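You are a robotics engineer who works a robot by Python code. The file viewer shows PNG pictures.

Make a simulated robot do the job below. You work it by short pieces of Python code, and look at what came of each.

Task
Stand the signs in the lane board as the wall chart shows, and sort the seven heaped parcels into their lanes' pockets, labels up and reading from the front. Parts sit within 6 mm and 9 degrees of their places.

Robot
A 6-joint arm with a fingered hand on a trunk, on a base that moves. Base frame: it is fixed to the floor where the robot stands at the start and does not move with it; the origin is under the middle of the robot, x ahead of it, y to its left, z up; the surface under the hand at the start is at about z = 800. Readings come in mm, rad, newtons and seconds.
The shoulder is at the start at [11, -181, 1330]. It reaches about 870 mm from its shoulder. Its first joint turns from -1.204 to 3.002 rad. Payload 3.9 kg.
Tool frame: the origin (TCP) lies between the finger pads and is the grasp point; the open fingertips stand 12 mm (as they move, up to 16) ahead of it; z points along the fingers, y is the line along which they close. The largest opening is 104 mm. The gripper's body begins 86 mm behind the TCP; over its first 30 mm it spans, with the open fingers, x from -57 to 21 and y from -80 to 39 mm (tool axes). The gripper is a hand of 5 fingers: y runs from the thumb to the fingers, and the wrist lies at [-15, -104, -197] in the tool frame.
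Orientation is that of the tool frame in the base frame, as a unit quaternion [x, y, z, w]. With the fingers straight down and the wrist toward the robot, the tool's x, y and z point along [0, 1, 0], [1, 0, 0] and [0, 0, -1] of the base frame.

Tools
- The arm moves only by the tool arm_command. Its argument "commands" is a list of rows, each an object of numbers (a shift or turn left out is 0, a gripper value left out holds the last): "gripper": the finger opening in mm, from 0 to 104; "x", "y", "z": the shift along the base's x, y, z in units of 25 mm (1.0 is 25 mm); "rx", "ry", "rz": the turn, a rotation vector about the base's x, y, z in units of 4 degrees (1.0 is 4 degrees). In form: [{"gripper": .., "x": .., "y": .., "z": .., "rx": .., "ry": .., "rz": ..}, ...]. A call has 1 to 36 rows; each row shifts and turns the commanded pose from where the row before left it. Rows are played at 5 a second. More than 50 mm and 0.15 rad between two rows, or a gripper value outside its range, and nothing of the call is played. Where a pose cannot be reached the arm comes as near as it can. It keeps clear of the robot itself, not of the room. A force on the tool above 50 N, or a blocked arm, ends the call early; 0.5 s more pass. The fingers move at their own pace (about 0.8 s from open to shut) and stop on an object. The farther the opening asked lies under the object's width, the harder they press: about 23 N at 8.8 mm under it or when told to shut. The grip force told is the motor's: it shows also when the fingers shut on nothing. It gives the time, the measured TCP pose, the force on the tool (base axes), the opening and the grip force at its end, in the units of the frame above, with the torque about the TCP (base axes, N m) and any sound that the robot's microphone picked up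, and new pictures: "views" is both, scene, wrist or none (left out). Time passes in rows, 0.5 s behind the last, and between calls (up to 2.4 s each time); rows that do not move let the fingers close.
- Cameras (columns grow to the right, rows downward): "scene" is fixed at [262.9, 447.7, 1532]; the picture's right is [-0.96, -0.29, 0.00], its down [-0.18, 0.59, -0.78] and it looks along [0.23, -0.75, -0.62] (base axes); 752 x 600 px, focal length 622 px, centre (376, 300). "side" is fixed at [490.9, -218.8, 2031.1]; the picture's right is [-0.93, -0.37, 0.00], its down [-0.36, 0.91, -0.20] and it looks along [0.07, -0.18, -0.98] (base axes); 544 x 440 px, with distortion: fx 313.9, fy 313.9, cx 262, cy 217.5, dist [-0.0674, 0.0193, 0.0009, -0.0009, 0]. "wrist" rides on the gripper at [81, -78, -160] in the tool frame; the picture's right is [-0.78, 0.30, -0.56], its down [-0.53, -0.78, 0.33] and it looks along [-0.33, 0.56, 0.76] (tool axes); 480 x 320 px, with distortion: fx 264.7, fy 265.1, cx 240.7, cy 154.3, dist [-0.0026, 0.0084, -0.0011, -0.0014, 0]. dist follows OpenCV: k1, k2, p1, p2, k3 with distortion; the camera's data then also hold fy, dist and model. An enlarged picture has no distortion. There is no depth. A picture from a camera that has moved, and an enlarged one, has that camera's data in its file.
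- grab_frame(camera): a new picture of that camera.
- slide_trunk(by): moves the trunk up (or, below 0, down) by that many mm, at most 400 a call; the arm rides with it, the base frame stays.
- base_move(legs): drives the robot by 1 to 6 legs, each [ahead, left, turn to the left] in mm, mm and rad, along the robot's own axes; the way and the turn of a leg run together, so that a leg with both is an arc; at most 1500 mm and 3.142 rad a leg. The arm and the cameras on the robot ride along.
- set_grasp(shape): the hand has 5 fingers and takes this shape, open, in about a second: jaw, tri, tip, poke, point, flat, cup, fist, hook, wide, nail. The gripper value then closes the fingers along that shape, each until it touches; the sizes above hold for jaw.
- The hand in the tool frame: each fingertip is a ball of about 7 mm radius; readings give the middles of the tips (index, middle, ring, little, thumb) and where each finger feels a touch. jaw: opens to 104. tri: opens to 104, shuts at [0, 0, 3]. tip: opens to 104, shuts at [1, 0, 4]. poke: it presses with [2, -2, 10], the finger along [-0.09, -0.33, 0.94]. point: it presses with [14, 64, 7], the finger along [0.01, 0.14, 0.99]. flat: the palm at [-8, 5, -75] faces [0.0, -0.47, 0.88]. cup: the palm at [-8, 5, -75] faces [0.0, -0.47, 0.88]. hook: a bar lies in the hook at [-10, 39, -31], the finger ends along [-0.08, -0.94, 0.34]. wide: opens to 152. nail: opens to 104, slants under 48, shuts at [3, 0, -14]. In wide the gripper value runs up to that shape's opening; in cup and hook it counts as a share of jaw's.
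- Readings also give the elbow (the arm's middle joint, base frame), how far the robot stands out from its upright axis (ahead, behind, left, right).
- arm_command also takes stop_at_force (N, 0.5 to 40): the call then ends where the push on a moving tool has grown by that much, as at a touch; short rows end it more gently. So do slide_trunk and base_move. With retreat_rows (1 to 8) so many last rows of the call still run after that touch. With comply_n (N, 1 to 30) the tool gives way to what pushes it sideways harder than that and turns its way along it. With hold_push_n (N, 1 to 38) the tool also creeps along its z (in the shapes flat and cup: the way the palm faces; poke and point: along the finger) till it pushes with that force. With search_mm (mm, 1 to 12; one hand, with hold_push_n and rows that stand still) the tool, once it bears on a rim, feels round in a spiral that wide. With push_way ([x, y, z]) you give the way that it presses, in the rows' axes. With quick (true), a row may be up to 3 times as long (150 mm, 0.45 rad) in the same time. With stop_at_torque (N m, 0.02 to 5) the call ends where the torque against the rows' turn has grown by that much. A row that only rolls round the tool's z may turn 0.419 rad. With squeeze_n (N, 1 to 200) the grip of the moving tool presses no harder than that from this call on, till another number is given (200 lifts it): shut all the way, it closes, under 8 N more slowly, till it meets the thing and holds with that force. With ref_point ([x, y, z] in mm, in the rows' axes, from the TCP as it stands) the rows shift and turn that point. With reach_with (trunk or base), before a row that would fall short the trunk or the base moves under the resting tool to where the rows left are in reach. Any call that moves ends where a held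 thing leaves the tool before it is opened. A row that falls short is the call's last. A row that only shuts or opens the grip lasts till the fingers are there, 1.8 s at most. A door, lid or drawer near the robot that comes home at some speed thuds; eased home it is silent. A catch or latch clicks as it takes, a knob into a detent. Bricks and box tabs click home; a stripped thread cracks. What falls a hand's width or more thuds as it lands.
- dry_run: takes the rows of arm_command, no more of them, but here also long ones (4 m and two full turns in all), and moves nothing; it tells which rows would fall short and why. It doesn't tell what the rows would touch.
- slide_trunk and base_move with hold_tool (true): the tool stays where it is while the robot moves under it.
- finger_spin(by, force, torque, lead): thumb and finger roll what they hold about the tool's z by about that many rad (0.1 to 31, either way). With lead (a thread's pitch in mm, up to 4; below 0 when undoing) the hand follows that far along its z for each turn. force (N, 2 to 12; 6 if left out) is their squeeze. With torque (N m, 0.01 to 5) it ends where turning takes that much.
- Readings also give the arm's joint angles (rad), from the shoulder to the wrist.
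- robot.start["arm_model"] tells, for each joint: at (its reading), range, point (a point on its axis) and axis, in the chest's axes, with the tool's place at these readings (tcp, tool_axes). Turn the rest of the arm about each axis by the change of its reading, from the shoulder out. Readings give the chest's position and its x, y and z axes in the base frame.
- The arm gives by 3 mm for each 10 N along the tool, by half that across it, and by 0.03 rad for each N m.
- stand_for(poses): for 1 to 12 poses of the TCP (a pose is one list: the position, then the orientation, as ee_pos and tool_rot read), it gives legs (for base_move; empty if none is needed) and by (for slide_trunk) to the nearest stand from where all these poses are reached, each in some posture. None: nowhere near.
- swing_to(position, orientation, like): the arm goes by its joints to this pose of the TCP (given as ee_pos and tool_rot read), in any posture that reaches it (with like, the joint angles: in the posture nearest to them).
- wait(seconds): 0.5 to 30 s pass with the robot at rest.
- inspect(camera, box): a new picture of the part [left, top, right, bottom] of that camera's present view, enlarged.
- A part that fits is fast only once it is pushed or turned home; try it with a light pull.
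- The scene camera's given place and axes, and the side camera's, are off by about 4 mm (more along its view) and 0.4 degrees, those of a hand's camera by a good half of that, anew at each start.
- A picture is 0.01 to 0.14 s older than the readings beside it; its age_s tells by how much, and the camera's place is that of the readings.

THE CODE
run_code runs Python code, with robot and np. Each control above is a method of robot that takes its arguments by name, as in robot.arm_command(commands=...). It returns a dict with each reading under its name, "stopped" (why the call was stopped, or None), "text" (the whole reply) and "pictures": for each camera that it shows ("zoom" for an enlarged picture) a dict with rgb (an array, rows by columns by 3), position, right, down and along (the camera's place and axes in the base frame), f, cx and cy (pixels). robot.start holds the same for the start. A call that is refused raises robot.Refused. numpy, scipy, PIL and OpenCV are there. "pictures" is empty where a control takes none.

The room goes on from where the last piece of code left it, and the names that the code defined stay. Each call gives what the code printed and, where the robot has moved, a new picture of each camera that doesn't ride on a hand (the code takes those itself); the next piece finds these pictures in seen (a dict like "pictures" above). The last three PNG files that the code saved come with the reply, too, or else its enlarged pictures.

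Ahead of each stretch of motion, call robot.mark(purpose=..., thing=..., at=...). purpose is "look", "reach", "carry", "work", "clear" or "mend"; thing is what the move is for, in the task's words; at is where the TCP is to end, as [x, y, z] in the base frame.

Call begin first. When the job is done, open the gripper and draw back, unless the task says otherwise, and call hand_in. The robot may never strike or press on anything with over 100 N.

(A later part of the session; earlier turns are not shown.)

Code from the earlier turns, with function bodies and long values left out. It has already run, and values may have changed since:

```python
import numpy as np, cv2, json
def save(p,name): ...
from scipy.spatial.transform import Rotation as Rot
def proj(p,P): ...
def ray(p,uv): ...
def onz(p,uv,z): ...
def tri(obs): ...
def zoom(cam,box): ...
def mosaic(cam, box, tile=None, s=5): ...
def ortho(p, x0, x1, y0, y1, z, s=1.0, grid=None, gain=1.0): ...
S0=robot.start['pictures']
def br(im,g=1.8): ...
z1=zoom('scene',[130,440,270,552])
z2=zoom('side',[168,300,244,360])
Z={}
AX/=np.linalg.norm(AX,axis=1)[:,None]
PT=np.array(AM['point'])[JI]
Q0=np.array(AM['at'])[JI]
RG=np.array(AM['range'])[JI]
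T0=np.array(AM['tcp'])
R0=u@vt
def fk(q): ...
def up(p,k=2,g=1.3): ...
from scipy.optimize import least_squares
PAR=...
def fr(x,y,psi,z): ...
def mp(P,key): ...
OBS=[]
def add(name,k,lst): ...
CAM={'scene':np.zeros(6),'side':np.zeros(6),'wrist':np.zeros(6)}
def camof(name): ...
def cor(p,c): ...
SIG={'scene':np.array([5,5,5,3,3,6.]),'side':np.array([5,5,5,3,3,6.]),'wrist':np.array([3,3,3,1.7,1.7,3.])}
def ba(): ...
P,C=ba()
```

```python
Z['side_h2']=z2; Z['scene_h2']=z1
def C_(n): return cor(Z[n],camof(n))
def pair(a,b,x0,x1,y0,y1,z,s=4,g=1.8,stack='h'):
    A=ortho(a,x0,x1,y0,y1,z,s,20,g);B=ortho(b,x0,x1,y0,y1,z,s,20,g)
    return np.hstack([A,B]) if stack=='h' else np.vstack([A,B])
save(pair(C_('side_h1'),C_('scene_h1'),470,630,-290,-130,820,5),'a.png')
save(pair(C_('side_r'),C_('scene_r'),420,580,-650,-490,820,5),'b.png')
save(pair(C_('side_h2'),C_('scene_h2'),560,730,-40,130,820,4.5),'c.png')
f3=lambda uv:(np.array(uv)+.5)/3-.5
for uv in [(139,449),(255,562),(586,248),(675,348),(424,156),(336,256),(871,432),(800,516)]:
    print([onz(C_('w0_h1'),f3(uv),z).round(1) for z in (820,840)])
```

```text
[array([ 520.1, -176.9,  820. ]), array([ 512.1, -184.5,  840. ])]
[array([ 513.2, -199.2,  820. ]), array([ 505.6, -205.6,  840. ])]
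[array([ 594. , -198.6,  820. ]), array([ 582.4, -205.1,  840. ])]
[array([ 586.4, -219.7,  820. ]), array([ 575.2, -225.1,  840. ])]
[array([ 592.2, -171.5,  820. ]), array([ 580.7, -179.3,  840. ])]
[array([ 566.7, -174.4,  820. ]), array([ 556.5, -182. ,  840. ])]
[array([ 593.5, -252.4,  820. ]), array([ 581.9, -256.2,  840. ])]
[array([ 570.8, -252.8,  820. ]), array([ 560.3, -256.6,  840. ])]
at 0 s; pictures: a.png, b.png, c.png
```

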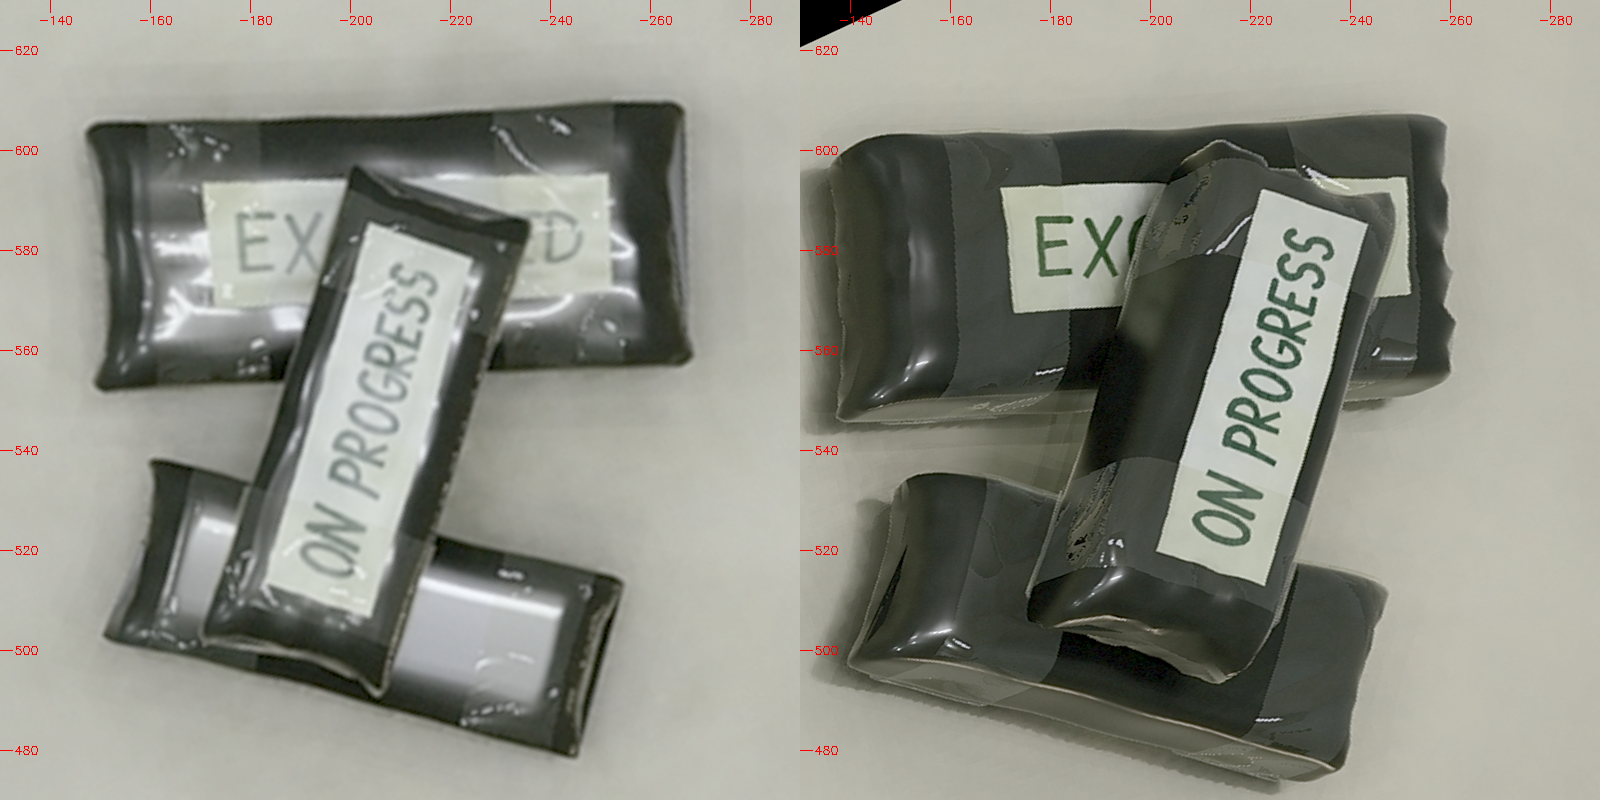

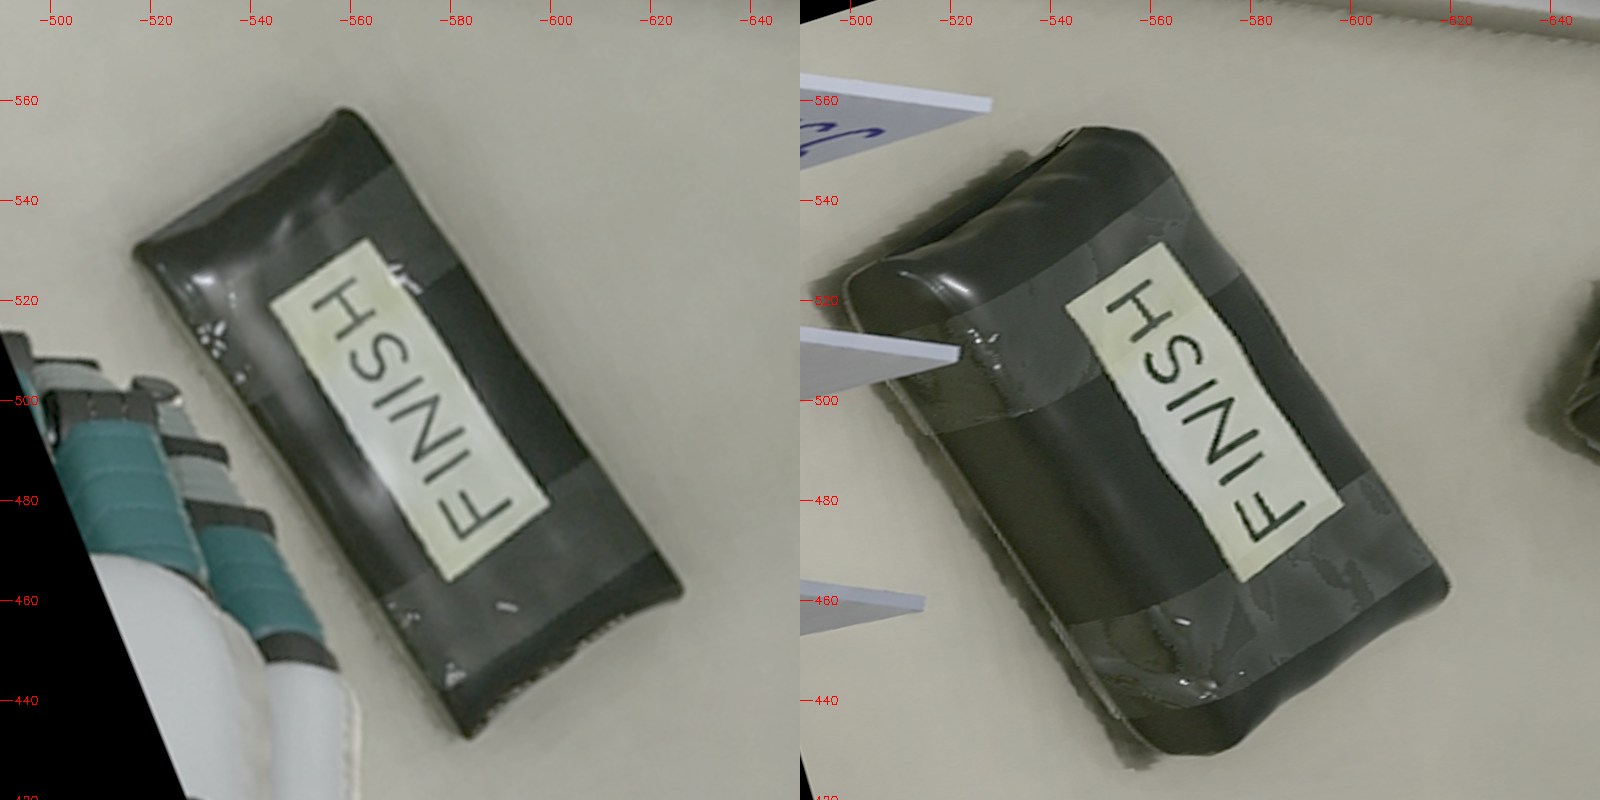

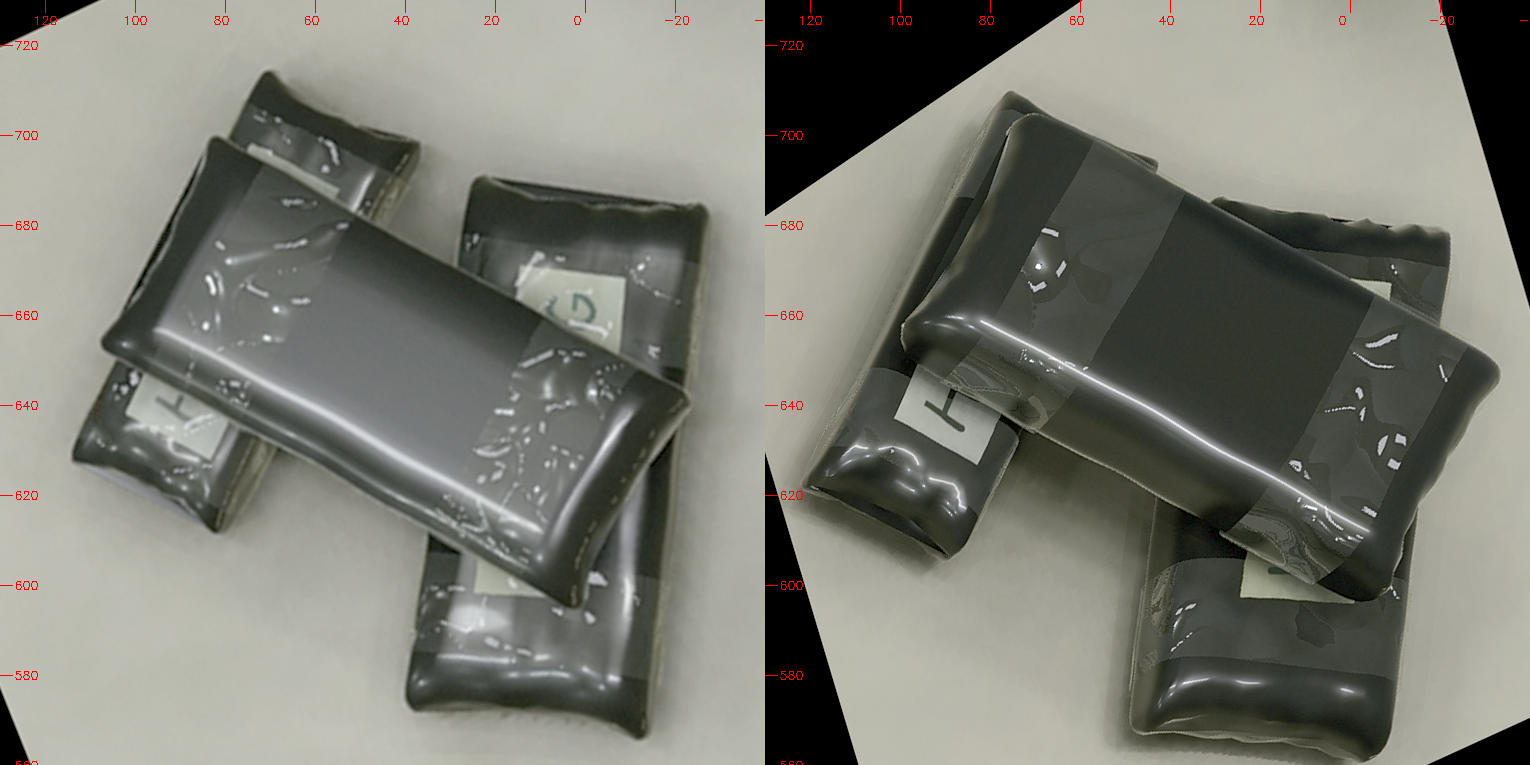

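```python
def Rz(a): return Rot.from_euler('z',a,degrees=True).as_matrix()
def toolR(yaw,tilt=0,lean=0):
    # yaw: heading of tool y (thumb->fingers); tilt>0: +x side goes down; lean>0: thumb side goes down
    Rb=np.array([[0,1,0],[1,0,0],[0,0,-1.]])
    return Rz(yaw)@Rb@Rot.from_euler('y',-tilt,degrees=True).as_matrix()@Rot.from_euler('x',-lean,degrees=True).as_matrix()
print(toolR(0,30).round(2))
def skew(a): return np.array([[0,-a[2],a[1]],[a[2],0,-a[0]],[-a[1],a[0],0]])
KS=[skew(a) for a in AX]; KK=[k@k for k in KS]; I3=np.eye(3)
def fk(q):
    R=I3; t=np.zeros(3); pts=np.empty((6,3)); axs=np.empty((6,3))
    for i in range(6):
        pts[i]=R@PT[i]+t; axs[i]=R@AX[i]; d=q[i]-Q0[i]
        Ri=I3+np.sin(d)*KS[i]+(1-np.cos(d))*KK[i]
        t=R@(PT[i]-Ri@PT[i])+t; R=R@Ri
    return R@T0+t,R@R0,pts,axs
def rv(R):
    v=np.array([R[2,1]-R[1,2],R[0,2]-R[2,0],R[1,0]-R[0,1]])/2; s=np.linalg.norm(v); c=(np.trace(R)-1)/2
    if s<1e-6 and c<0: return Rot.from_matrix(R).as_rotvec()
    return v*(np.arctan2(s,c)/s if s>1e-9 else 1)
def jac(q):
    p,R,pts,axs=fk(q); return p,R,np.vstack([np.cross(axs,p-pts).T/250,axs.T])
def ik(p,R,q,n=40,lim=True):
    q=np.array(q,float)
    for it in range(n):
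        pc,Rc,J=jac(q); e=np.concatenate([(p-pc)/250,rv(R@Rc.T)]); en=np.linalg.norm(e)
        if en<2e-4: break
        dq=np.linalg.solve(J.T@J+(1e-4+0.05*en*en)*np.eye(6),J.T@e); m=np.abs(dq).max()
        q+=dq*min(1,0.5/m)
        if lim: q=np.clip(q,RG[:,0],RG[:,1])
    return q,en,np.linalg.svd(J,compute_uv=False)[-1]
def tochest(st,p,R):
    x,y,h,z=st; Rc=Rz(h); c=np.array([x,y,z])+Rc@np.array([-29,-4,0])
    return Rc.T@(np.asarray(p)-c),Rc.T@R
rng=np.random.default_rng(0)
def allik(st,p,R,n=12):
    pc,Rc=tochest(st,p,R); out=[]
    for k in range(n):
        q0=rng.uniform([-0.5,0,0.5,-2.8,-1.9,-3],[1.8,1.4,2.3,2.8,1.9,3])
        q,e,s=ik(pc,Rc,q0,40)
        if e<1e-3 and not any(np.abs(q-o[0]).max()<0.05 for o in out): out.append((q,s))
    return out
PSI=np.degrees(PAR['bpsi'])
def Bp(u,v,h=0): return fr(PAR['bx'],PAR['by'],PAR['bpsi'],PAR['zt']+PAR['hb'])(u,v,h)
def lane(i): return PAR['Lb']/2+(i-1.5)*PAR['pitch']
def Kp(i,h=0): return fr(PAR['rx'],PAR['ry'],PAR['rpsi'],PAR['zt']+PAR['hr'])(PAR['Lr']/2,PAR['Wr']/2+(i-1.5)*PAR['rp'],h)
PC={'OPs':(543.7,-203.4,830,72.5),'EXb':(581.7,-207.7,810,2.3),'Xs':(508.4,-202.8,810,-14.1),'FIb':(495.3,-574.4,810,124.7),'Xb':(645.7,39.7,830,-29),'WAb':(629.5,7.2,810,82.7),'FIs':(664.4,78.2,810,-117.2)}
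TG={}
for i in (0,3): TG['rack%d'%i]=(Kp(i,55),toolR(PSI))
for i in range(4): TG['slot%d'%i]=(Bp(lane(i),PAR['vh'],55),toolR(PSI))
for i in (0,3): TG['big%d'%i]=(Bp(lane(i),PAR['vb'],14),toolR(PSI)); TG['small%d'%i]=(Bp(lane(i),PAR['vs'],14),toolR(PSI))
for k,(x,y,z,a) in PC.items(): TG[k]=(np.array([x,y,z+4]),toolR(a))
TG['FIs_r']=(TG['FIs'][0],toolR(62.8)); TG['small0_r']=(TG['small0'][0],toolR(PSI+180))
for st in [(200,-200,0,1280),(200,-100,-8,1250)]:
    print(st)
    for k,(p,R) in TG.items(): print(' ',k,p.round(),[(q.round(2).tolist(),round(s,2)) for q,s in allik(st,p,R)])
```

```text
[[ 0.    1.    0.  ]
 [ 0.87  0.   -0.5 ]
 [-0.5   0.   -0.87]]
(200, -200, 0, 1280)
  rack0 [ 407. -389.  861.] []
  rack3 [ 547. -408.  861.] [([-0.24, -0.2, 2.25, -0.21, -1.35, -0.01], 0.33)]
  slot0 [ 797. -449.  863.] [([0.49, 0.02, 1.35, -0.06, -1.2, 0.13], 0.5)]
  slot1 [ 778. -593.  863.] [([0.47, 0.35, 1.31, 0.3, -1.15, 0.04], 0.45)]
  slot2 [ 759. -736.  863.] [([0.6, 0.6, 0.96, 0.63, -1.01, -0.23], 0.26), ([0.65, 0.74, 0.61, -2.21, 0.87, 2.53], 0.21)]
  slot3 [ 740. -880.  863.] []
  big0 [ 723. -439.  822.] [([0.24, -0.01, 1.59, -0.09, -1.18, 0.14], 0.48)]
  small0 [ 649. -429.  822.] [([0.02, -0.04, 1.86, -0.12, -1.24, 0.12], 0.44)]
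  big3 [ 666. -870.  822.] []
  small3 [ 592. -860.  822.] [([0.11, 0.99, 1.04, 1.28, -0.78, -0.45], 0.19), ([0.22, 0.98, 0.53, -1.49, 0.79, 2.06], 0.18)]
  OPs [ 544. -203.  834.] [([-0.02, -0.08, 1.84, -2.61, 1.6, 1.94], 0.45)]
  EXb [ 582. -208.  814.] []
  Xs [ 508. -203.  814.] []
  FIb [ 495. -574.  814.] [([0.11, 0.77, 1.21, -1.93, 1.91, 0.76], 0.34), ([0.06, 0.7, 1.64, 1.31, -1.99, -1.97], 0.32)]
  Xb [646.  40. 834.] []
  WAb [630.   7. 814.] []
  FIs [664.  78. 814.] []
  FIs_r [664.  78. 814.] []
  small0_r [ 649. -429.  822.] []
(200, -100, -8, 1250)
  rack0 [ 407. -389.  861.] [([-0.69, 1.49, 2.49, -2.85, 0.95, -1.83], 0.12)]
  rack3 [ 547. -408.  861.] [([-0.12, 0.18, 2.23, 0.14, -1.46, 0.11], 0.29), ([-1.13, 2.3, 2.15, -0.24, -0.73, 2.49], 0.34), ([-0.12, 0.8, 2.08, -2.55, 1.21, -2.76], 0.32)]
  slot0 [ 797. -449.  863.] [([0.66, 0.08, 1.18, 0.09, -1.2, -0.04], 0.44), ([0.67, 0.32, 1.07, -2.78, 1.13, 2.97], 0.39)]
  slot1 [ 778. -593.  863.] [([0.79, 0.34, 0.91, 0.39, -1.09, -0.24], 0.27), ([0.82, 0.53, 0.65, -2.48, 0.96, 2.62], 0.23)]
  slot2 [ 759. -736.  863.] []
  slot3 [ 740. -880.  863.] []
  big0 [ 723. -439.  822.] [([0.39, 0.09, 1.49, 0.1, -1.23, -0.01], 0.5)]
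  small0 [ 649. -429.  822.] [([0.16, 0.13, 1.8, 0.12, -1.31, 0.02], 0.45)]
  big3 [ 666. -870.  822.] []
  small3 [ 592. -860.  822.] []
  OPs [ 544. -203.  834.] [([0.09, 0.1, 1.81, -2.39, 1.72, 1.92], 0.48), ([0.08, -0.32, 2.04, 0.35, -1.97, -1.24], 0.31)]
  EXb [ 582. -208.  814.] []
  Xs [ 508. -203.  814.] []
  FIb [ 495. -574.  814.] []
  Xb [646.  40. 834.] []
  WAb [630.   7. 814.] []
  FIs [664.  78. 814.] []
  FIs_r [664.  78. 814.] []
  small0_r [ 649. -429.  822.] []
at 0 s; pictures: none, as the robot has not moved
```

```python
robot.mark(purpose='reach',thing='FINISH sign',at=[round(float(x)) for x in Kp(1,50)])
r=robot.set_grasp(shape='tri'); print(r['text']); LAST=r
save(up(zoom('scene',[365,75,525,205]),1.5),'a.png'); save(up(zoom('side',[265,190,355,263]),1.5),'b.png')
```

```text
t: 0.9
ee_pos: [437.8, -409.6, 1065.6]
tool_rot: [0.708, 0.707, 0.001, 0.0]
wrist_force: [0.2, -1.1, 0.8]
moment: [0.0, 0.01, -0.01]
width: 101.8
finger_force: 0.0
shape: tri
fingertips: [[9.3, 58.0, 3.3], [-9.1, 59.0, 4.3], [-24.4, -8.2, -49.8], [-36.2, -8.4, -55.7], [-0.1, -59.0, 2.1]]
joint angles: [-0.164, 1.374, 0.0, 2.131, 0.932, -0.997, 0.67]
elbow: [28.0, -502.8, 1263.9]
trunk travel left (down, up): [-432.0, 25.0]
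robot x, y, heading: [-2.2, 4.6, 0.002]
stands out: [514.0, 284.0, 284.0, 584.0]
chest position: [-29.7, -4.7, 1328.8]
chest axes: [[1.0, 0.0, -0.0024], [0.0, 1.0, 0.0039], [0.0024, -0.0039, 1.0]]
at 1 s; pictures: scene, side, a.png, b.png
```

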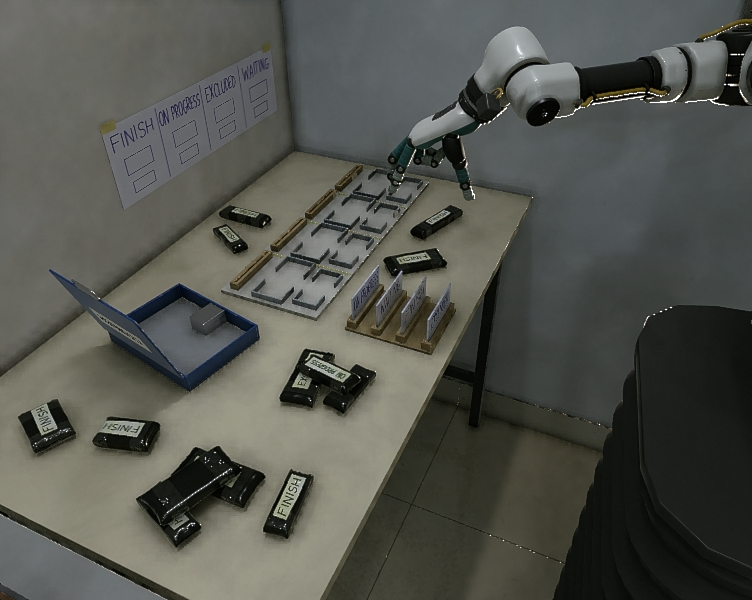

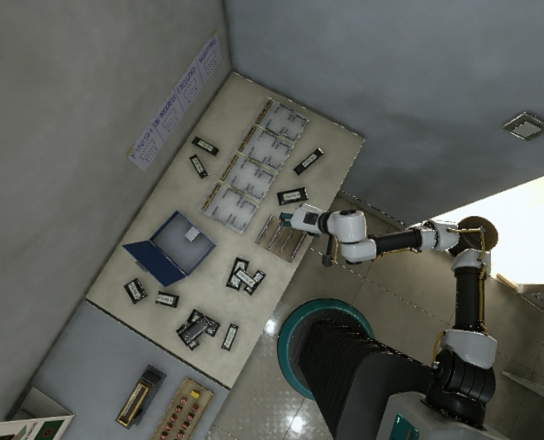

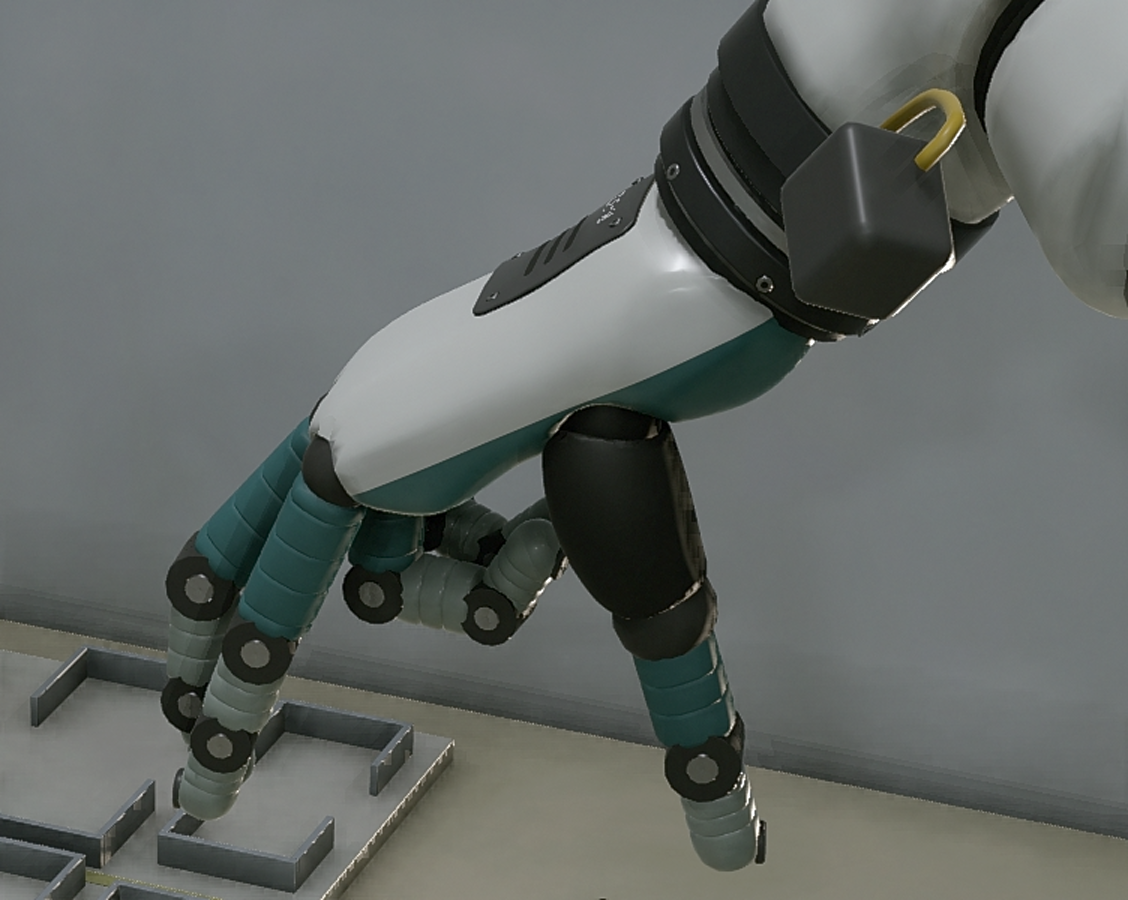

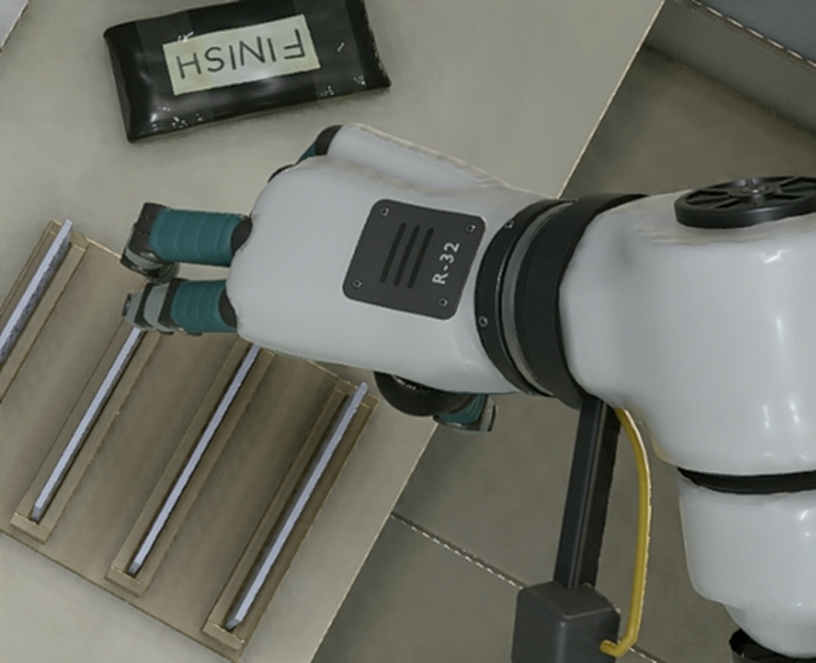

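```python
Z['sc_col']=zoom('scene',[540,280,752,600]); Z['si_col']=zoom('side',[275,290,475,440])
save(np.vstack([pair(C_('si_col'),C_('sc_col'),-200,300,-300,250,z,1,1.8) for z in (1000,1080)]),'a.png')
sc=cor(S0['scene'],'scene'); si=cor(S0['side'],'side')
for uv in [(532,196),(328,597),(294,152)]: print('table corner',onz(sc,uv,800).round())
for uv in [(365,138),(231,390),(234,72),(86,298)]: print('table corner side',onz(si,uv,800).round())
print('leg foot',onz(sc,(473,426),0).round(),'wall foot',onz(sc,(600,446),0).round(),onz(sc,(480,414),0).round())
save(br(zoom('scene',[300,230,660,600])['rgb'],2.0),'b.png')
save(br(zoom('side',[180,280,400,440])['rgb'],1.5),'c.png')
```

```text
table corner [ 297. -938.  800.]
table corner [427. 117. 800.]
table corner [  945. -1011.   800.]
table corner side [ 297. -936.  800.]
table corner side [443. 192. 800.]
table corner side [  941. -1021.   800.]
table corner side [1093.  100.  800.]
leg foot [ 360. -891.    0.] wall foot [ -24. -923.    0.] [ 347. -947.    0.]
at 1 s; pictures: a.png, b.png, c.png
```

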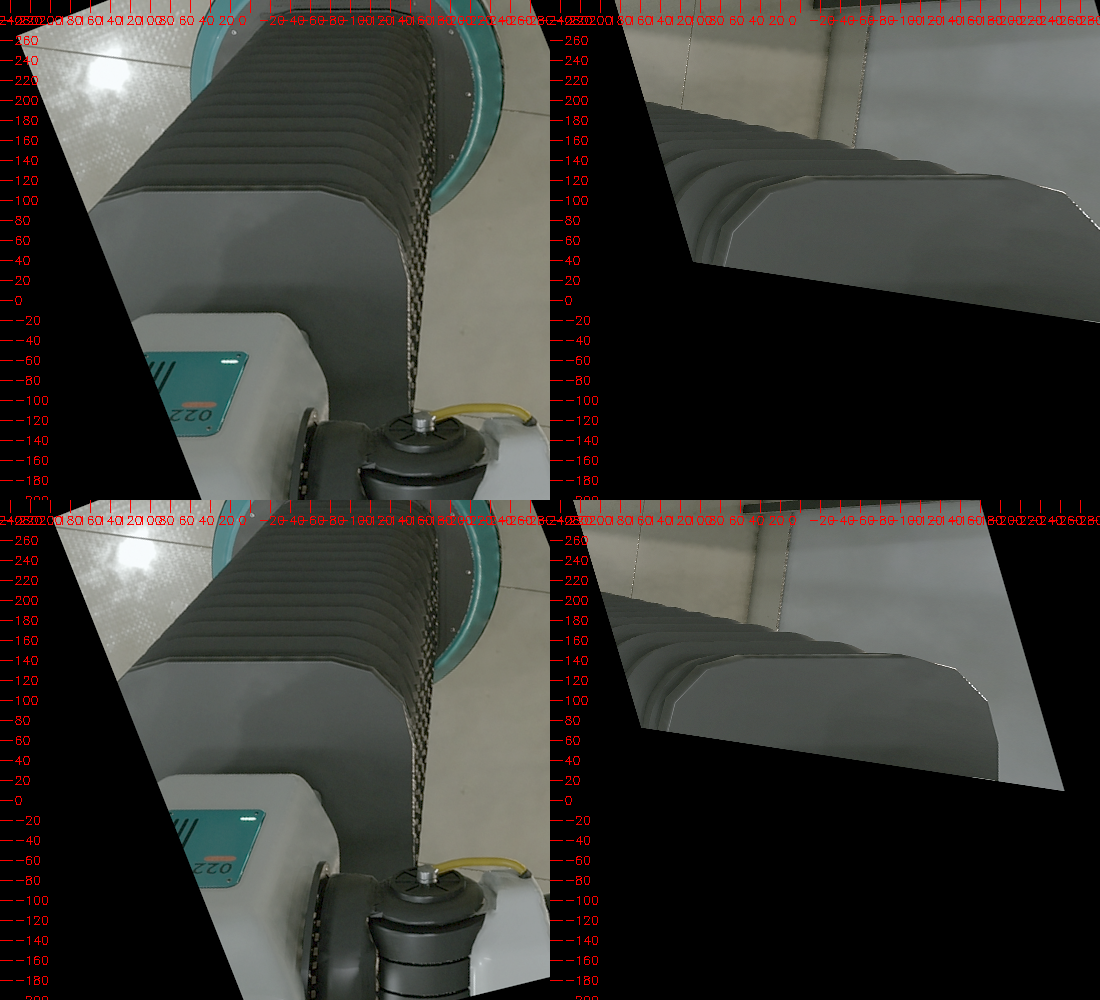

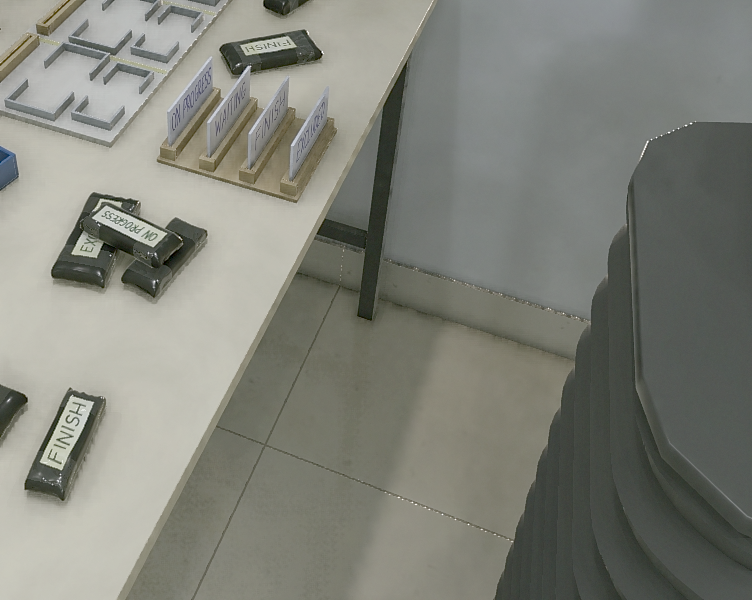

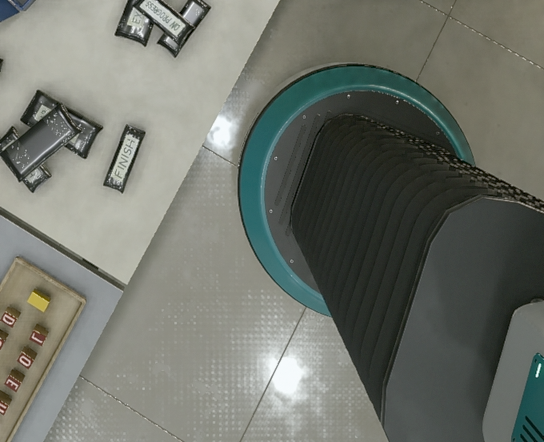

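```python
def bfk(q):
    N=len(q); R=np.tile(I3,(N,1,1)); t=np.zeros((N,3)); pts=np.empty((N,6,3)); axs=np.empty((N,6,3))
    for i in range(6):
        pts[:,i]=R@PT[i]+t; axs[:,i]=R@AX[i]; d=(q[:,i]-Q0[i])[:,None,None]
        Ri=I3+np.sin(d)*KS[i]+(1-np.cos(d))*KK[i]
        t=np.einsum('nij,nj->ni',R,PT[i]-Ri@PT[i])+t; R=R@Ri
    return R@T0+t,R@R0,pts,axs
def bik(p,R,q,n=25):
    q=q.copy()
    for it in range(n+1):
        pc,Rc,pts,axs=bfk(q)
        J=np.concatenate([np.cross(axs,pc[:,None]-pts)/250,axs],2).transpose(0,2,1)
        e=np.concatenate([(p-pc)/250,Rot.from_matrix(R@Rc.transpose(0,2,1)).as_rotvec()],1); en=np.linalg.norm(e,axis=1)
        if it==n: break
        H=J.transpose(0,2,1)@J+(1e-4+0.05*en**2)[:,None,None]*np.eye(6)
        dq=np.linalg.solve(H,np.einsum('nji,nj->ni',J,e)[...,None])[...,0]
        q+=dq*np.minimum(1,0.5/(np.abs(dq).max(1)+1e-9))[:,None]; q=np.clip(q,RG[:,0],RG[:,1])
    return q,en,np.linalg.svd(J,compute_uv=False)[:,-1],pts,pc
def clear(ST,pts,pc):
    # link sample points (chest frame) -> clearances to own column, right wall, table
    N=len(ST); Rc=Rot.from_euler('z',ST[:,2:3],degrees=True).as_matrix()
    el,fa,wr,fl=pts[:,2],pts[:,3],pts[:,4],pts[:,5]
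    sh=pts[:,1]; w4=fa+ (pts[:,3]-pts[:,2])*0  # placeholder
    S=np.stack([(sh+el)/2,el,fa,(fa+wr)/2,wr,fl,(fl+pc)/2],1); rad=np.array([45,65,50,50,65,45,45])
    L=S+np.array([-29,-4,0]); dx=np.abs(L[...,0])-82; dy=np.abs(L[...,1])-75
    dxy=np.hypot(np.maximum(dx,0),np.maximum(dy,0))-75; dz=L[...,2]+190
    col=(np.where(dz>0,np.hypot(np.maximum(dxy,0),dz),dxy)-rad).min(1)
    W=np.einsum('nij,nkj->nki',Rc,L)+np.stack([ST[:,0],ST[:,1],ST[:,3]],1)[:,None]
    wall=((W[...,1]+905+0.127*W[...,0])*0.992-rad).min(1)
    tab=(W[:,:6,2]-rad[:6]-800).min(1)
    return col,wall,tab
def evalst(ST,p,R,seed=None):
    N=len(ST); Rc=Rot.from_euler('z',ST[:,2:3],degrees=True).as_matrix()
    c=np.stack([ST[:,0],ST[:,1],ST[:,3]],1)+Rc@np.array([-29,-4,0])
    pc=np.einsum('nji,nj->ni',Rc,p-c); Rt=Rc.transpose(0,2,1)@R
    q=np.tile([0.2,0.4,1.7,0.3,-1.2,0.],(N,1)) if seed is None else seed
    q,en,sv,pts,pp=bik(pc,Rt,q); col,wall,tab=clear(ST,pts,pp)
    jm=np.minimum(q-RG[:,0],RG[:,1]-q).min(1)
    sc=np.minimum.reduce([jm/0.12,sv/0.16,col/25,wall/50,tab/70]); sc[en>1e-3]=-1; sc[q[:,4]>0]=-1
    return sc,q
def mkst(d,y,h,z): return (416+0.127*y-d*1.008,y,h,z)
GS=[(d,y,h,z) for d in (230,290,350,420) for y in range(-500,201,50) for h in range(-20,91,10) for z in (1200,1270,1340)]
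ST=np.array([mkst(*g) for g in GS]); ok=np.hypot(ST[:,0]-480,ST[:,1]-135)>330; ST=ST[ok]; GS=np.array(GS)[ok]
import time; t0=time.time()
SC={k:evalst(ST,*TG[k])[0] for k in TG}
print(time.time()-t0,{k:int((v>1).sum()) for k,v in SC.items()})
def best(keys,n=6,mask=None):
    s=np.min([SC[k] for k in keys],0)
    if mask is not None: s=np.where(mask,s,-9)
    i=np.argsort(-s)[:n]; print(keys,int((s>1).sum()),[(GS[j].tolist(),round(s[j],2)) for j in i])
best(['rack0','rack3','slot0','slot3']); best(['rack0','rack3','slot0','slot1']); best(['slot0','slot3'])
best(['OPs','EXb','Xs','big0','big3','small0','small3']); best(['OPs','EXb','Xs','big0','small0']); best(['FIb','big0']); best(['WAb','big3']); best(['WAb','Xb']); best(['FIs']); best(['FIs_r']); best(['small0_r']); best(['FIs','small0']);best(['FIs_r','small0_r'])
```

```text
6.816734075546265 {'rack0': 165, 'rack3': 308, 'slot0': 355, 'slot1': 271, 'slot2': 158, 'slot3': 0, 'big0': 430, 'small0': 451, 'big3': 0, 'small3': 0, 'OPs': 467, 'EXb': 381, 'Xs': 246, 'FIb': 154, 'Xb': 294, 'WAb': 504, 'FIs': 15, 'FIs_r': 453, 'small0_r': 44}
['rack0', 'rack3', 'slot0', 'slot3'] 0 [([420, -500, 60, 1200], 0.18), ([420, -100, 10, 1270], -1.0), ([350, -150, 60, 1270], -1.0), ([350, -150, 60, 1200], -1.0), ([350, -150, 50, 1340], -1.0), ([350, -150, 50, 1270], -1.0)]
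['rack0', 'rack3', 'slot0', 'slot1'] 5 [([290, -200, 30, 1340], 1.43), ([230, -100, 10, 1340], 1.2), ([230, -150, 10, 1340], 1.03), ([350, -300, 50, 1340], 1.03), ([350, -250, 40, 1340], 1.02), ([230, -150, 20, 1340], 1.0)]
['slot0', 'slot3'] 0 [([230, -350, 0, 1270], 0.78), ([230, -350, 0, 1200], 0.78), ([230, -300, 10, 1200], 0.78), ([230, -300, 20, 1270], 0.78), ([230, -350, 10, 1270], 0.78), ([290, -400, 10, 1200], 0.78)]
['OPs', 'EXb', 'Xs', 'big0', 'big3', 'small0', 'small3'] 0 [([420, -450, 40, 1270], -0.04), ([350, -500, 40, 1340], -0.8), ([350, 0, 30, 1200], -1.0), ([350, 0, 80, 1200], -1.0), ([350, 0, 70, 1340], -1.0), ([350, 0, 70, 1200], -1.0)]
['OPs', 'EXb', 'Xs', 'big0', 'small0'] 24 [([420, -450, 70, 1340], 1.49), ([420, -500, 70, 1270], 1.45), ([420, -400, 70, 1340], 1.44), ([420, -300, 60, 1340], 1.41), ([290, 50, 10, 1270], 1.39), ([350, -500, 80, 1340], 1.34)]
['FIb', 'big0'] 94 [([350, -450, 40, 1340], 1.75), ([350, -400, 30, 1270], 1.75), ([350, -450, 30, 1270], 1.75), ([350, -350, 30, 1340], 1.75), ([350, -400, 30, 1340], 1.68), ([350, -400, 40, 1340], 1.66)]
['WAb', 'big3'] 0 [([290, -300, 30, 1270], 0.68), ([290, -250, 30, 1200], 0.28), ([290, -250, 20, 1200], 0.23), ([230, -300, 30, 1340], 0.08), ([290, -250, 30, 1270], 0.0), ([350, 50, -10, 1270], -1.0)]
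['WAb', 'Xb'] 170 [([290, -300, 80, 1340], 1.75), ([350, -200, 70, 1340], 1.75), ([350, -250, 70, 1340], 1.75), ([420, -150, 60, 1270], 1.75), ([290, -350, 80, 1270], 1.75), ([350, -250, 70, 1270], 1.75)]
['FIs'] 15 [([230, -50, 90, 1340], 1.45), ([290, -50, 90, 1340], 1.35), ([290, 50, 80, 1340], 1.24), ([290, 150, 20, 1340], 1.2), ([290, 0, 90, 1340], 1.15), ([350, 200, 30, 1340], 1.14)]
['FIs_r'] 453 [([230, -250, 70, 1340], 1.75), ([420, 200, 20, 1270], 1.75), ([350, -150, 70, 1340], 1.75), ([230, -400, 80, 1340], 1.75), ([420, 150, 20, 1270], 1.75), ([290, -400, 80, 1270], 1.75)]
['small0_r'] 44 [([230, -450, 60, 1340], 1.71), ([230, -400, 60, 1340], 1.63), ([230, -300, 50, 1340], 1.62), ([230, -450, 60, 1270], 1.57), ([230, -500, 70, 1340], 1.56), ([230, -250, 50, 1340], 1.45)]
['FIs', 'small0'] 0 [([290, 150, 20, 1340], 0.83), ([290, 150, 10, 1270], 0.74), ([350, 150, 20, 1270], 0.55), ([290, 100, 10, 1270], 0.48), ([290, 200, 10, 1270], 0.44), ([290, 200, 0, 1270], 0.39)]
['FIs_r', 'small0_r'] 11 [([230, -350, 60, 1340], 1.44), ([290, -250, 50, 1270], 1.19), ([230, -350, 50, 1270], 1.19), ([290, -300, 60, 1340], 1.18), ([230, -400, 60, 1270], 1.16), ([290, -250, 50, 1340], 1.13)]
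at 1 s; pictures: none, as the robot has not moved
```

```python
def evalst(ST,p,R,seed=None,full=False):
    N=len(ST); Rc=Rot.from_euler('z',ST[:,2:3],degrees=True).as_matrix()
    c=np.stack([ST[:,0],ST[:,1],ST[:,3]],1)+Rc@np.array([-29,-4,0])
    pc=np.einsum('nji,nj->ni',Rc,p-c); Rt=Rc.transpose(0,2,1)@R
    q=np.tile([0.2,0.4,1.7,0.3,-1.2,0.],(N,1)) if seed is None else seed
    q,en,sv,pts,pp=bik(pc,Rt,q,20); col,wall,tab=clear(ST,pts,pp)
    jm=np.minimum(q-RG[:,0],RG[:,1]-q).min(1)
    sc=np.minimum.reduce([jm/0.10,sv/0.13,col/20,wall/25,tab/60]); sc[en>1e-3]=-1; sc[q[:,4]>0]=-1
    if full: return sc,q,jm,sv,col,wall,tab,en
    return sc,q
GS=[(d,y,h,z) for d in (215,240,270,300,340,390) for y in range(-525,201,25) for h in range(-10,91,10) for z in (1230,1280,1330)]
ST=np.array([mkst(*g) for g in GS]); ok=np.hypot(ST[:,0]-480,ST[:,1]-135)>330; ST=ST[ok]; GS=np.array(GS)[ok]
for i in range(4):
    TG['rack%d'%i]=(Kp(i,50),toolR(PSI)); TG['slot%d'%i]=(Bp(lane(i),PAR['vh'],52),toolR(PSI))
    TG['big%d'%i]=(Bp(lane(i),PAR['vb'],14),toolR(PSI)); TG['small%d'%i]=(Bp(lane(i),PAR['vs'],14),toolR(PSI))
t0=time.time(); SC={k:evalst(ST,*TG[k])[0] for k in TG}; print(time.time()-t0)
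for ks in (['rack1','slot0'],['rack3','slot1'],['rack0','slot2'],['rack2','slot3'],['rack0','rack1','rack3','slot0','slot1','slot2'],['rack2','rack3','slot1','slot3'],['rack1','rack2','rack3','slot0','slot1','slot3'],['rack0','rack1','rack2','rack3','slot0','slot1','slot2','slot3'],
  ['OPs','small1'],['EXb','big2'],['OPs','small1','EXb','big2'],['Xs','small2'],['Xs','small3'],['Xb','big1'],['WAb','big3'],['FIs_r','small0_r'],['FIb','big0'],['FIb','big0','big3']): best(ks,5)
```

```text
17.139447927474976
['rack1', 'slot0'] 189 [([300, -225, 30, 1330], 2.38), ([340, -325, 50, 1330], 2.31), ([300, -175, 20, 1330], 2.3), ([340, -275, 40, 1330], 2.3), ([270, -250, 40, 1330], 2.27)]
['rack3', 'slot1'] 236 [([215, -150, 10, 1330], 2.4), ([240, -200, 20, 1330], 2.35), ([215, -200, 20, 1330], 2.27), ([215, -175, 20, 1330], 2.26), ([270, -250, 30, 1330], 2.24)]
['rack0', 'slot2'] 1 [([215, -175, 20, 1330], 1.04), ([240, -200, 30, 1330], 0.92), ([300, -250, 50, 1330], 0.81), ([340, -275, 40, 1280], 0.78), ([390, -375, 50, 1280], 0.76)]
['rack2', 'slot3'] 0 [([340, -375, 40, 1230], 0.48), ([390, -500, 50, 1280], 0.42), ([390, -450, 50, 1230], 0.41), ([390, -525, 60, 1280], 0.4), ([300, -325, 40, 1230], 0.39)]
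['rack0', 'rack1', 'rack3', 'slot0', 'slot1', 'slot2'] 1 [([215, -175, 20, 1330], 1.04), ([240, -200, 30, 1330], 0.92), ([340, -275, 40, 1280], 0.78), ([390, -375, 50, 1280], 0.76), ([300, -250, 40, 1330], 0.75)]
['rack2', 'rack3', 'slot1', 'slot3'] 0 [([340, -375, 40, 1230], 0.48), ([390, -500, 50, 1280], 0.42), ([390, -450, 50, 1230], 0.41), ([390, -525, 60, 1280], 0.4), ([340, -425, 50, 1330], 0.37)]
['rack1', 'rack2', 'rack3', 'slot0', 'slot1', 'slot3'] 0 [([390, -450, 50, 1230], 0.41), ([390, -525, 60, 1280], 0.4), ([390, -475, 50, 1230], -0.83), ([340, -450, -10, 1330], -1.0), ([340, -450, 60, 1280], -1.0)]
['rack0', 'rack1', 'rack2', 'rack3', 'slot0', 'slot1', 'slot2', 'slot3'] 0 [([340, -475, 70, 1280], -1.0), ([340, -450, -10, 1280], -1.0), ([340, -450, -10, 1230], -1.0), ([340, -475, 90, 1330], -1.0), ([340, -475, 90, 1280], -1.0)]
['OPs', 'small1'] 286 [([390, -400, 50, 1330], 2.18), ([390, -525, 60, 1330], 2.18), ([390, -500, 60, 1330], 2.18), ([390, -525, 50, 1280], 2.15), ([390, -525, 50, 1330], 2.14)]
['EXb', 'big2'] 19 [([390, -500, 40, 1230], 2.04), ([390, -475, 40, 1280], 1.84), ([390, -475, 40, 1230], 1.63), ([390, -450, 40, 1330], 1.58), ([390, -475, 50, 1330], 1.5)]
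['OPs', 'small1', 'EXb', 'big2'] 17 [([390, -475, 40, 1230], 1.63), ([390, -475, 40, 1280], 1.6), ([390, -500, 40, 1230], 1.57), ([390, -475, 50, 1330], 1.5), ([390, -525, 50, 1280], 1.46)]
['Xs', 'small2'] 0 [([390, -500, 40, 1330], 0.9), ([390, -500, 50, 1330], 0.6), ([390, -500, 40, 1280], 0.52), ([390, -525, 40, 1280], 0.43), ([390, -525, 50, 1330], 0.4)]
['Xs', 'small3'] 0 [([390, -450, 30, 1330], 0.17), ([390, -475, 40, 1330], -0.25), ([390, -525, 50, 1330], -0.68), ([390, -450, 40, 1330], -0.93), ([300, 100, 50, 1280], -1.0)]
['Xb', 'big1'] 7 [([390, -150, 30, 1230], 1.44), ([390, -125, 30, 1230], 1.27), ([340, -150, 30, 1330], 1.15), ([300, -225, 40, 1330], 1.13), ([390, -175, 40, 1280], 1.11)]
['WAb', 'big3'] 0 [([300, -300, 30, 1280], 0.86), ([270, -300, 30, 1330], 0.76), ([300, -275, 30, 1280], 0.58), ([300, -275, 30, 1230], 0.57), ([300, -250, 30, 1230], 0.55)]
['FIs_r', 'small0_r'] 103 [([215, -350, 50, 1280], 1.85), ([240, -325, 50, 1280], 1.73), ([240, -350, 60, 1330], 1.7), ([270, -325, 60, 1330], 1.59), ([270, -275, 50, 1330], 1.58)]
['FIb', 'big0'] 445 [([390, -500, 40, 1230], 2.04), ([300, -250, 20, 1330], 2.04), ([340, -400, 30, 1330], 2.04), ([340, -375, 30, 1280], 2.04), ([340, -325, 30, 1330], 2.04)]
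['FIb', 'big0', 'big3'] 38 [([390, -450, 30, 1230], 1.56), ([340, -450, 30, 1330], 1.55), ([300, -475, 20, 1330], 1.47), ([340, -475, 30, 1330], 1.47), ([340, -425, 30, 1280], 1.43)]
at 1 s; pictures: none, as the robot has not moved
```

```python
def optst(poses,zr=(1200,1335),n=1500,it=4,verbose=True,name='',lo=None,hi=None):
    poses=[TG[k] if isinstance(k,str) else k for k in poses]
    lo=np.array([225,-560,-10,zr[0]]) if lo is None else np.array(lo); hi=np.array([560,200,95,zr[1]]) if hi is None else np.array(hi)
    G=rng.uniform(lo,hi,(n*2,4)); bestG=None
    for k in range(it):
        S=np.array([mkst(*g) for g in G]); s=np.full(len(G),9.)
        s[np.hypot(S[:,0]-480,S[:,1]-135)<335]=-3; s[(S[:,1]+905+0.127*S[:,0])<335]=-3
        for p,R in poses:
            m=s>-2.9
            sc,q,jm,sv,col,wall,tab,en=evalst(S[m],p,R,full=True); sc=np.where(en>1e-3,-en*3,sc); s[m]=np.minimum(s[m],sc)
        i=np.argsort(-s)[:25]; bestG=G[i]; bs=s[i]
        G=np.clip(np.vstack([bestG,np.repeat(bestG,n//50,0)+rng.normal(0,1,(25*(n//50),4))*np.array([25,30,5,25])/(1+k)]),lo,hi)
    if verbose: print(name,[(g.round().tolist(),round(x,2)) for g,x in zip(bestG[[0,8,20]],bs[[0,8,20]])])
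    return bestG[0],bs[0]
for ks in (['rack0','rack1','rack3','slot0','slot1'],['rack0','rack1','rack3','slot0','slot1','slot2'],['rack2','slot2'],['rack2','slot2','slot3'],['rack0','rack2','slot2'],['slot3'],['OPs','small1','EXb','big2','Xs'],['OPs','small1','EXb','big2','Xs','slot3'],['WAb','big3'],['FIs_r','small0_r'],['FIs','small0'],['FIb','big0','big3']):
    optst(ks,name=ks)
```

```text
['rack0', 'rack1', 'rack3', 'slot0', 'slot1'] [([236.0, -152.0, 14.0, 1335.0], 2.12), ([229.0, -144.0, 12.0, 1335.0], 2.1), ([231.0, -145.0, 13.0, 1335.0], 2.07)]
['rack0', 'rack1', 'rack3', 'slot0', 'slot1', 'slot2'] [([225.0, -179.0, 22.0, 1314.0], 1.14), ([225.0, -174.0, 22.0, 1317.0], 1.08), ([225.0, -170.0, 21.0, 1314.0], 1.04)]
['rack2', 'slot2'] [([230.0, -200.0, 17.0, 1285.0], 1.51), ([225.0, -205.0, 19.0, 1293.0], 1.49), ([225.0, -194.0, 17.0, 1292.0], 1.47)]
['rack2', 'slot2', 'slot3'] [([402.0, -560.0, 55.0, 1285.0], 0.73), ([392.0, -537.0, 54.0, 1300.0], 0.71), ([402.0, -560.0, 55.0, 1300.0], 0.71)]
['rack0', 'rack2', 'slot2'] [([225.0, -179.0, 22.0, 1312.0], 1.15), ([225.0, -173.0, 20.0, 1313.0], 1.1), ([239.0, -192.0, 26.0, 1319.0], 1.05)]
['slot3'] [([225.0, -352.0, -4.0, 1210.0], 1.56), ([226.0, -348.0, -3.0, 1206.0], 1.56), ([225.0, -375.0, -5.0, 1243.0], 1.56)]
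['OPs', 'small1', 'EXb', 'big2', 'Xs'] [([448.0, -472.0, 42.0, 1212.0], 1.74), ([440.0, -484.0, 43.0, 1207.0], 1.7), ([451.0, -469.0, 42.0, 1222.0], 1.67)]
['OPs', 'small1', 'EXb', 'big2', 'Xs', 'slot3'] [([374.0, -531.0, 44.0, 1281.0], 1.11), ([381.0, -529.0, 44.0, 1257.0], 1.05), ([385.0, -526.0, 42.0, 1265.0], 1.02)]
['WAb', 'big3'] [([277.0, -288.0, 34.0, 1301.0], 0.96), ([291.0, -305.0, 39.0, 1314.0], 0.93), ([294.0, -303.0, 38.0, 1308.0], 0.92)]
['FIs_r', 'small0_r'] [([231.0, -341.0, 52.0, 1305.0], 1.92), ([256.0, -309.0, 52.0, 1327.0], 1.84), ([252.0, -319.0, 55.0, 1335.0], 1.82)]
['FIs', 'small0'] [([294.0, 146.0, 13.0, 1294.0], 1.48), ([302.0, 154.0, 12.0, 1285.0], 1.41), ([305.0, 157.0, 13.0, 1285.0], 1.37)]
['FIb', 'big0', 'big3'] [([326.0, -421.0, 20.0, 1329.0], 1.57), ([330.0, -431.0, 23.0, 1331.0], 1.57), ([339.0, -398.0, 24.0, 1282.0], 1.57)]
at 1 s; pictures: none, as the robot has not moved
```

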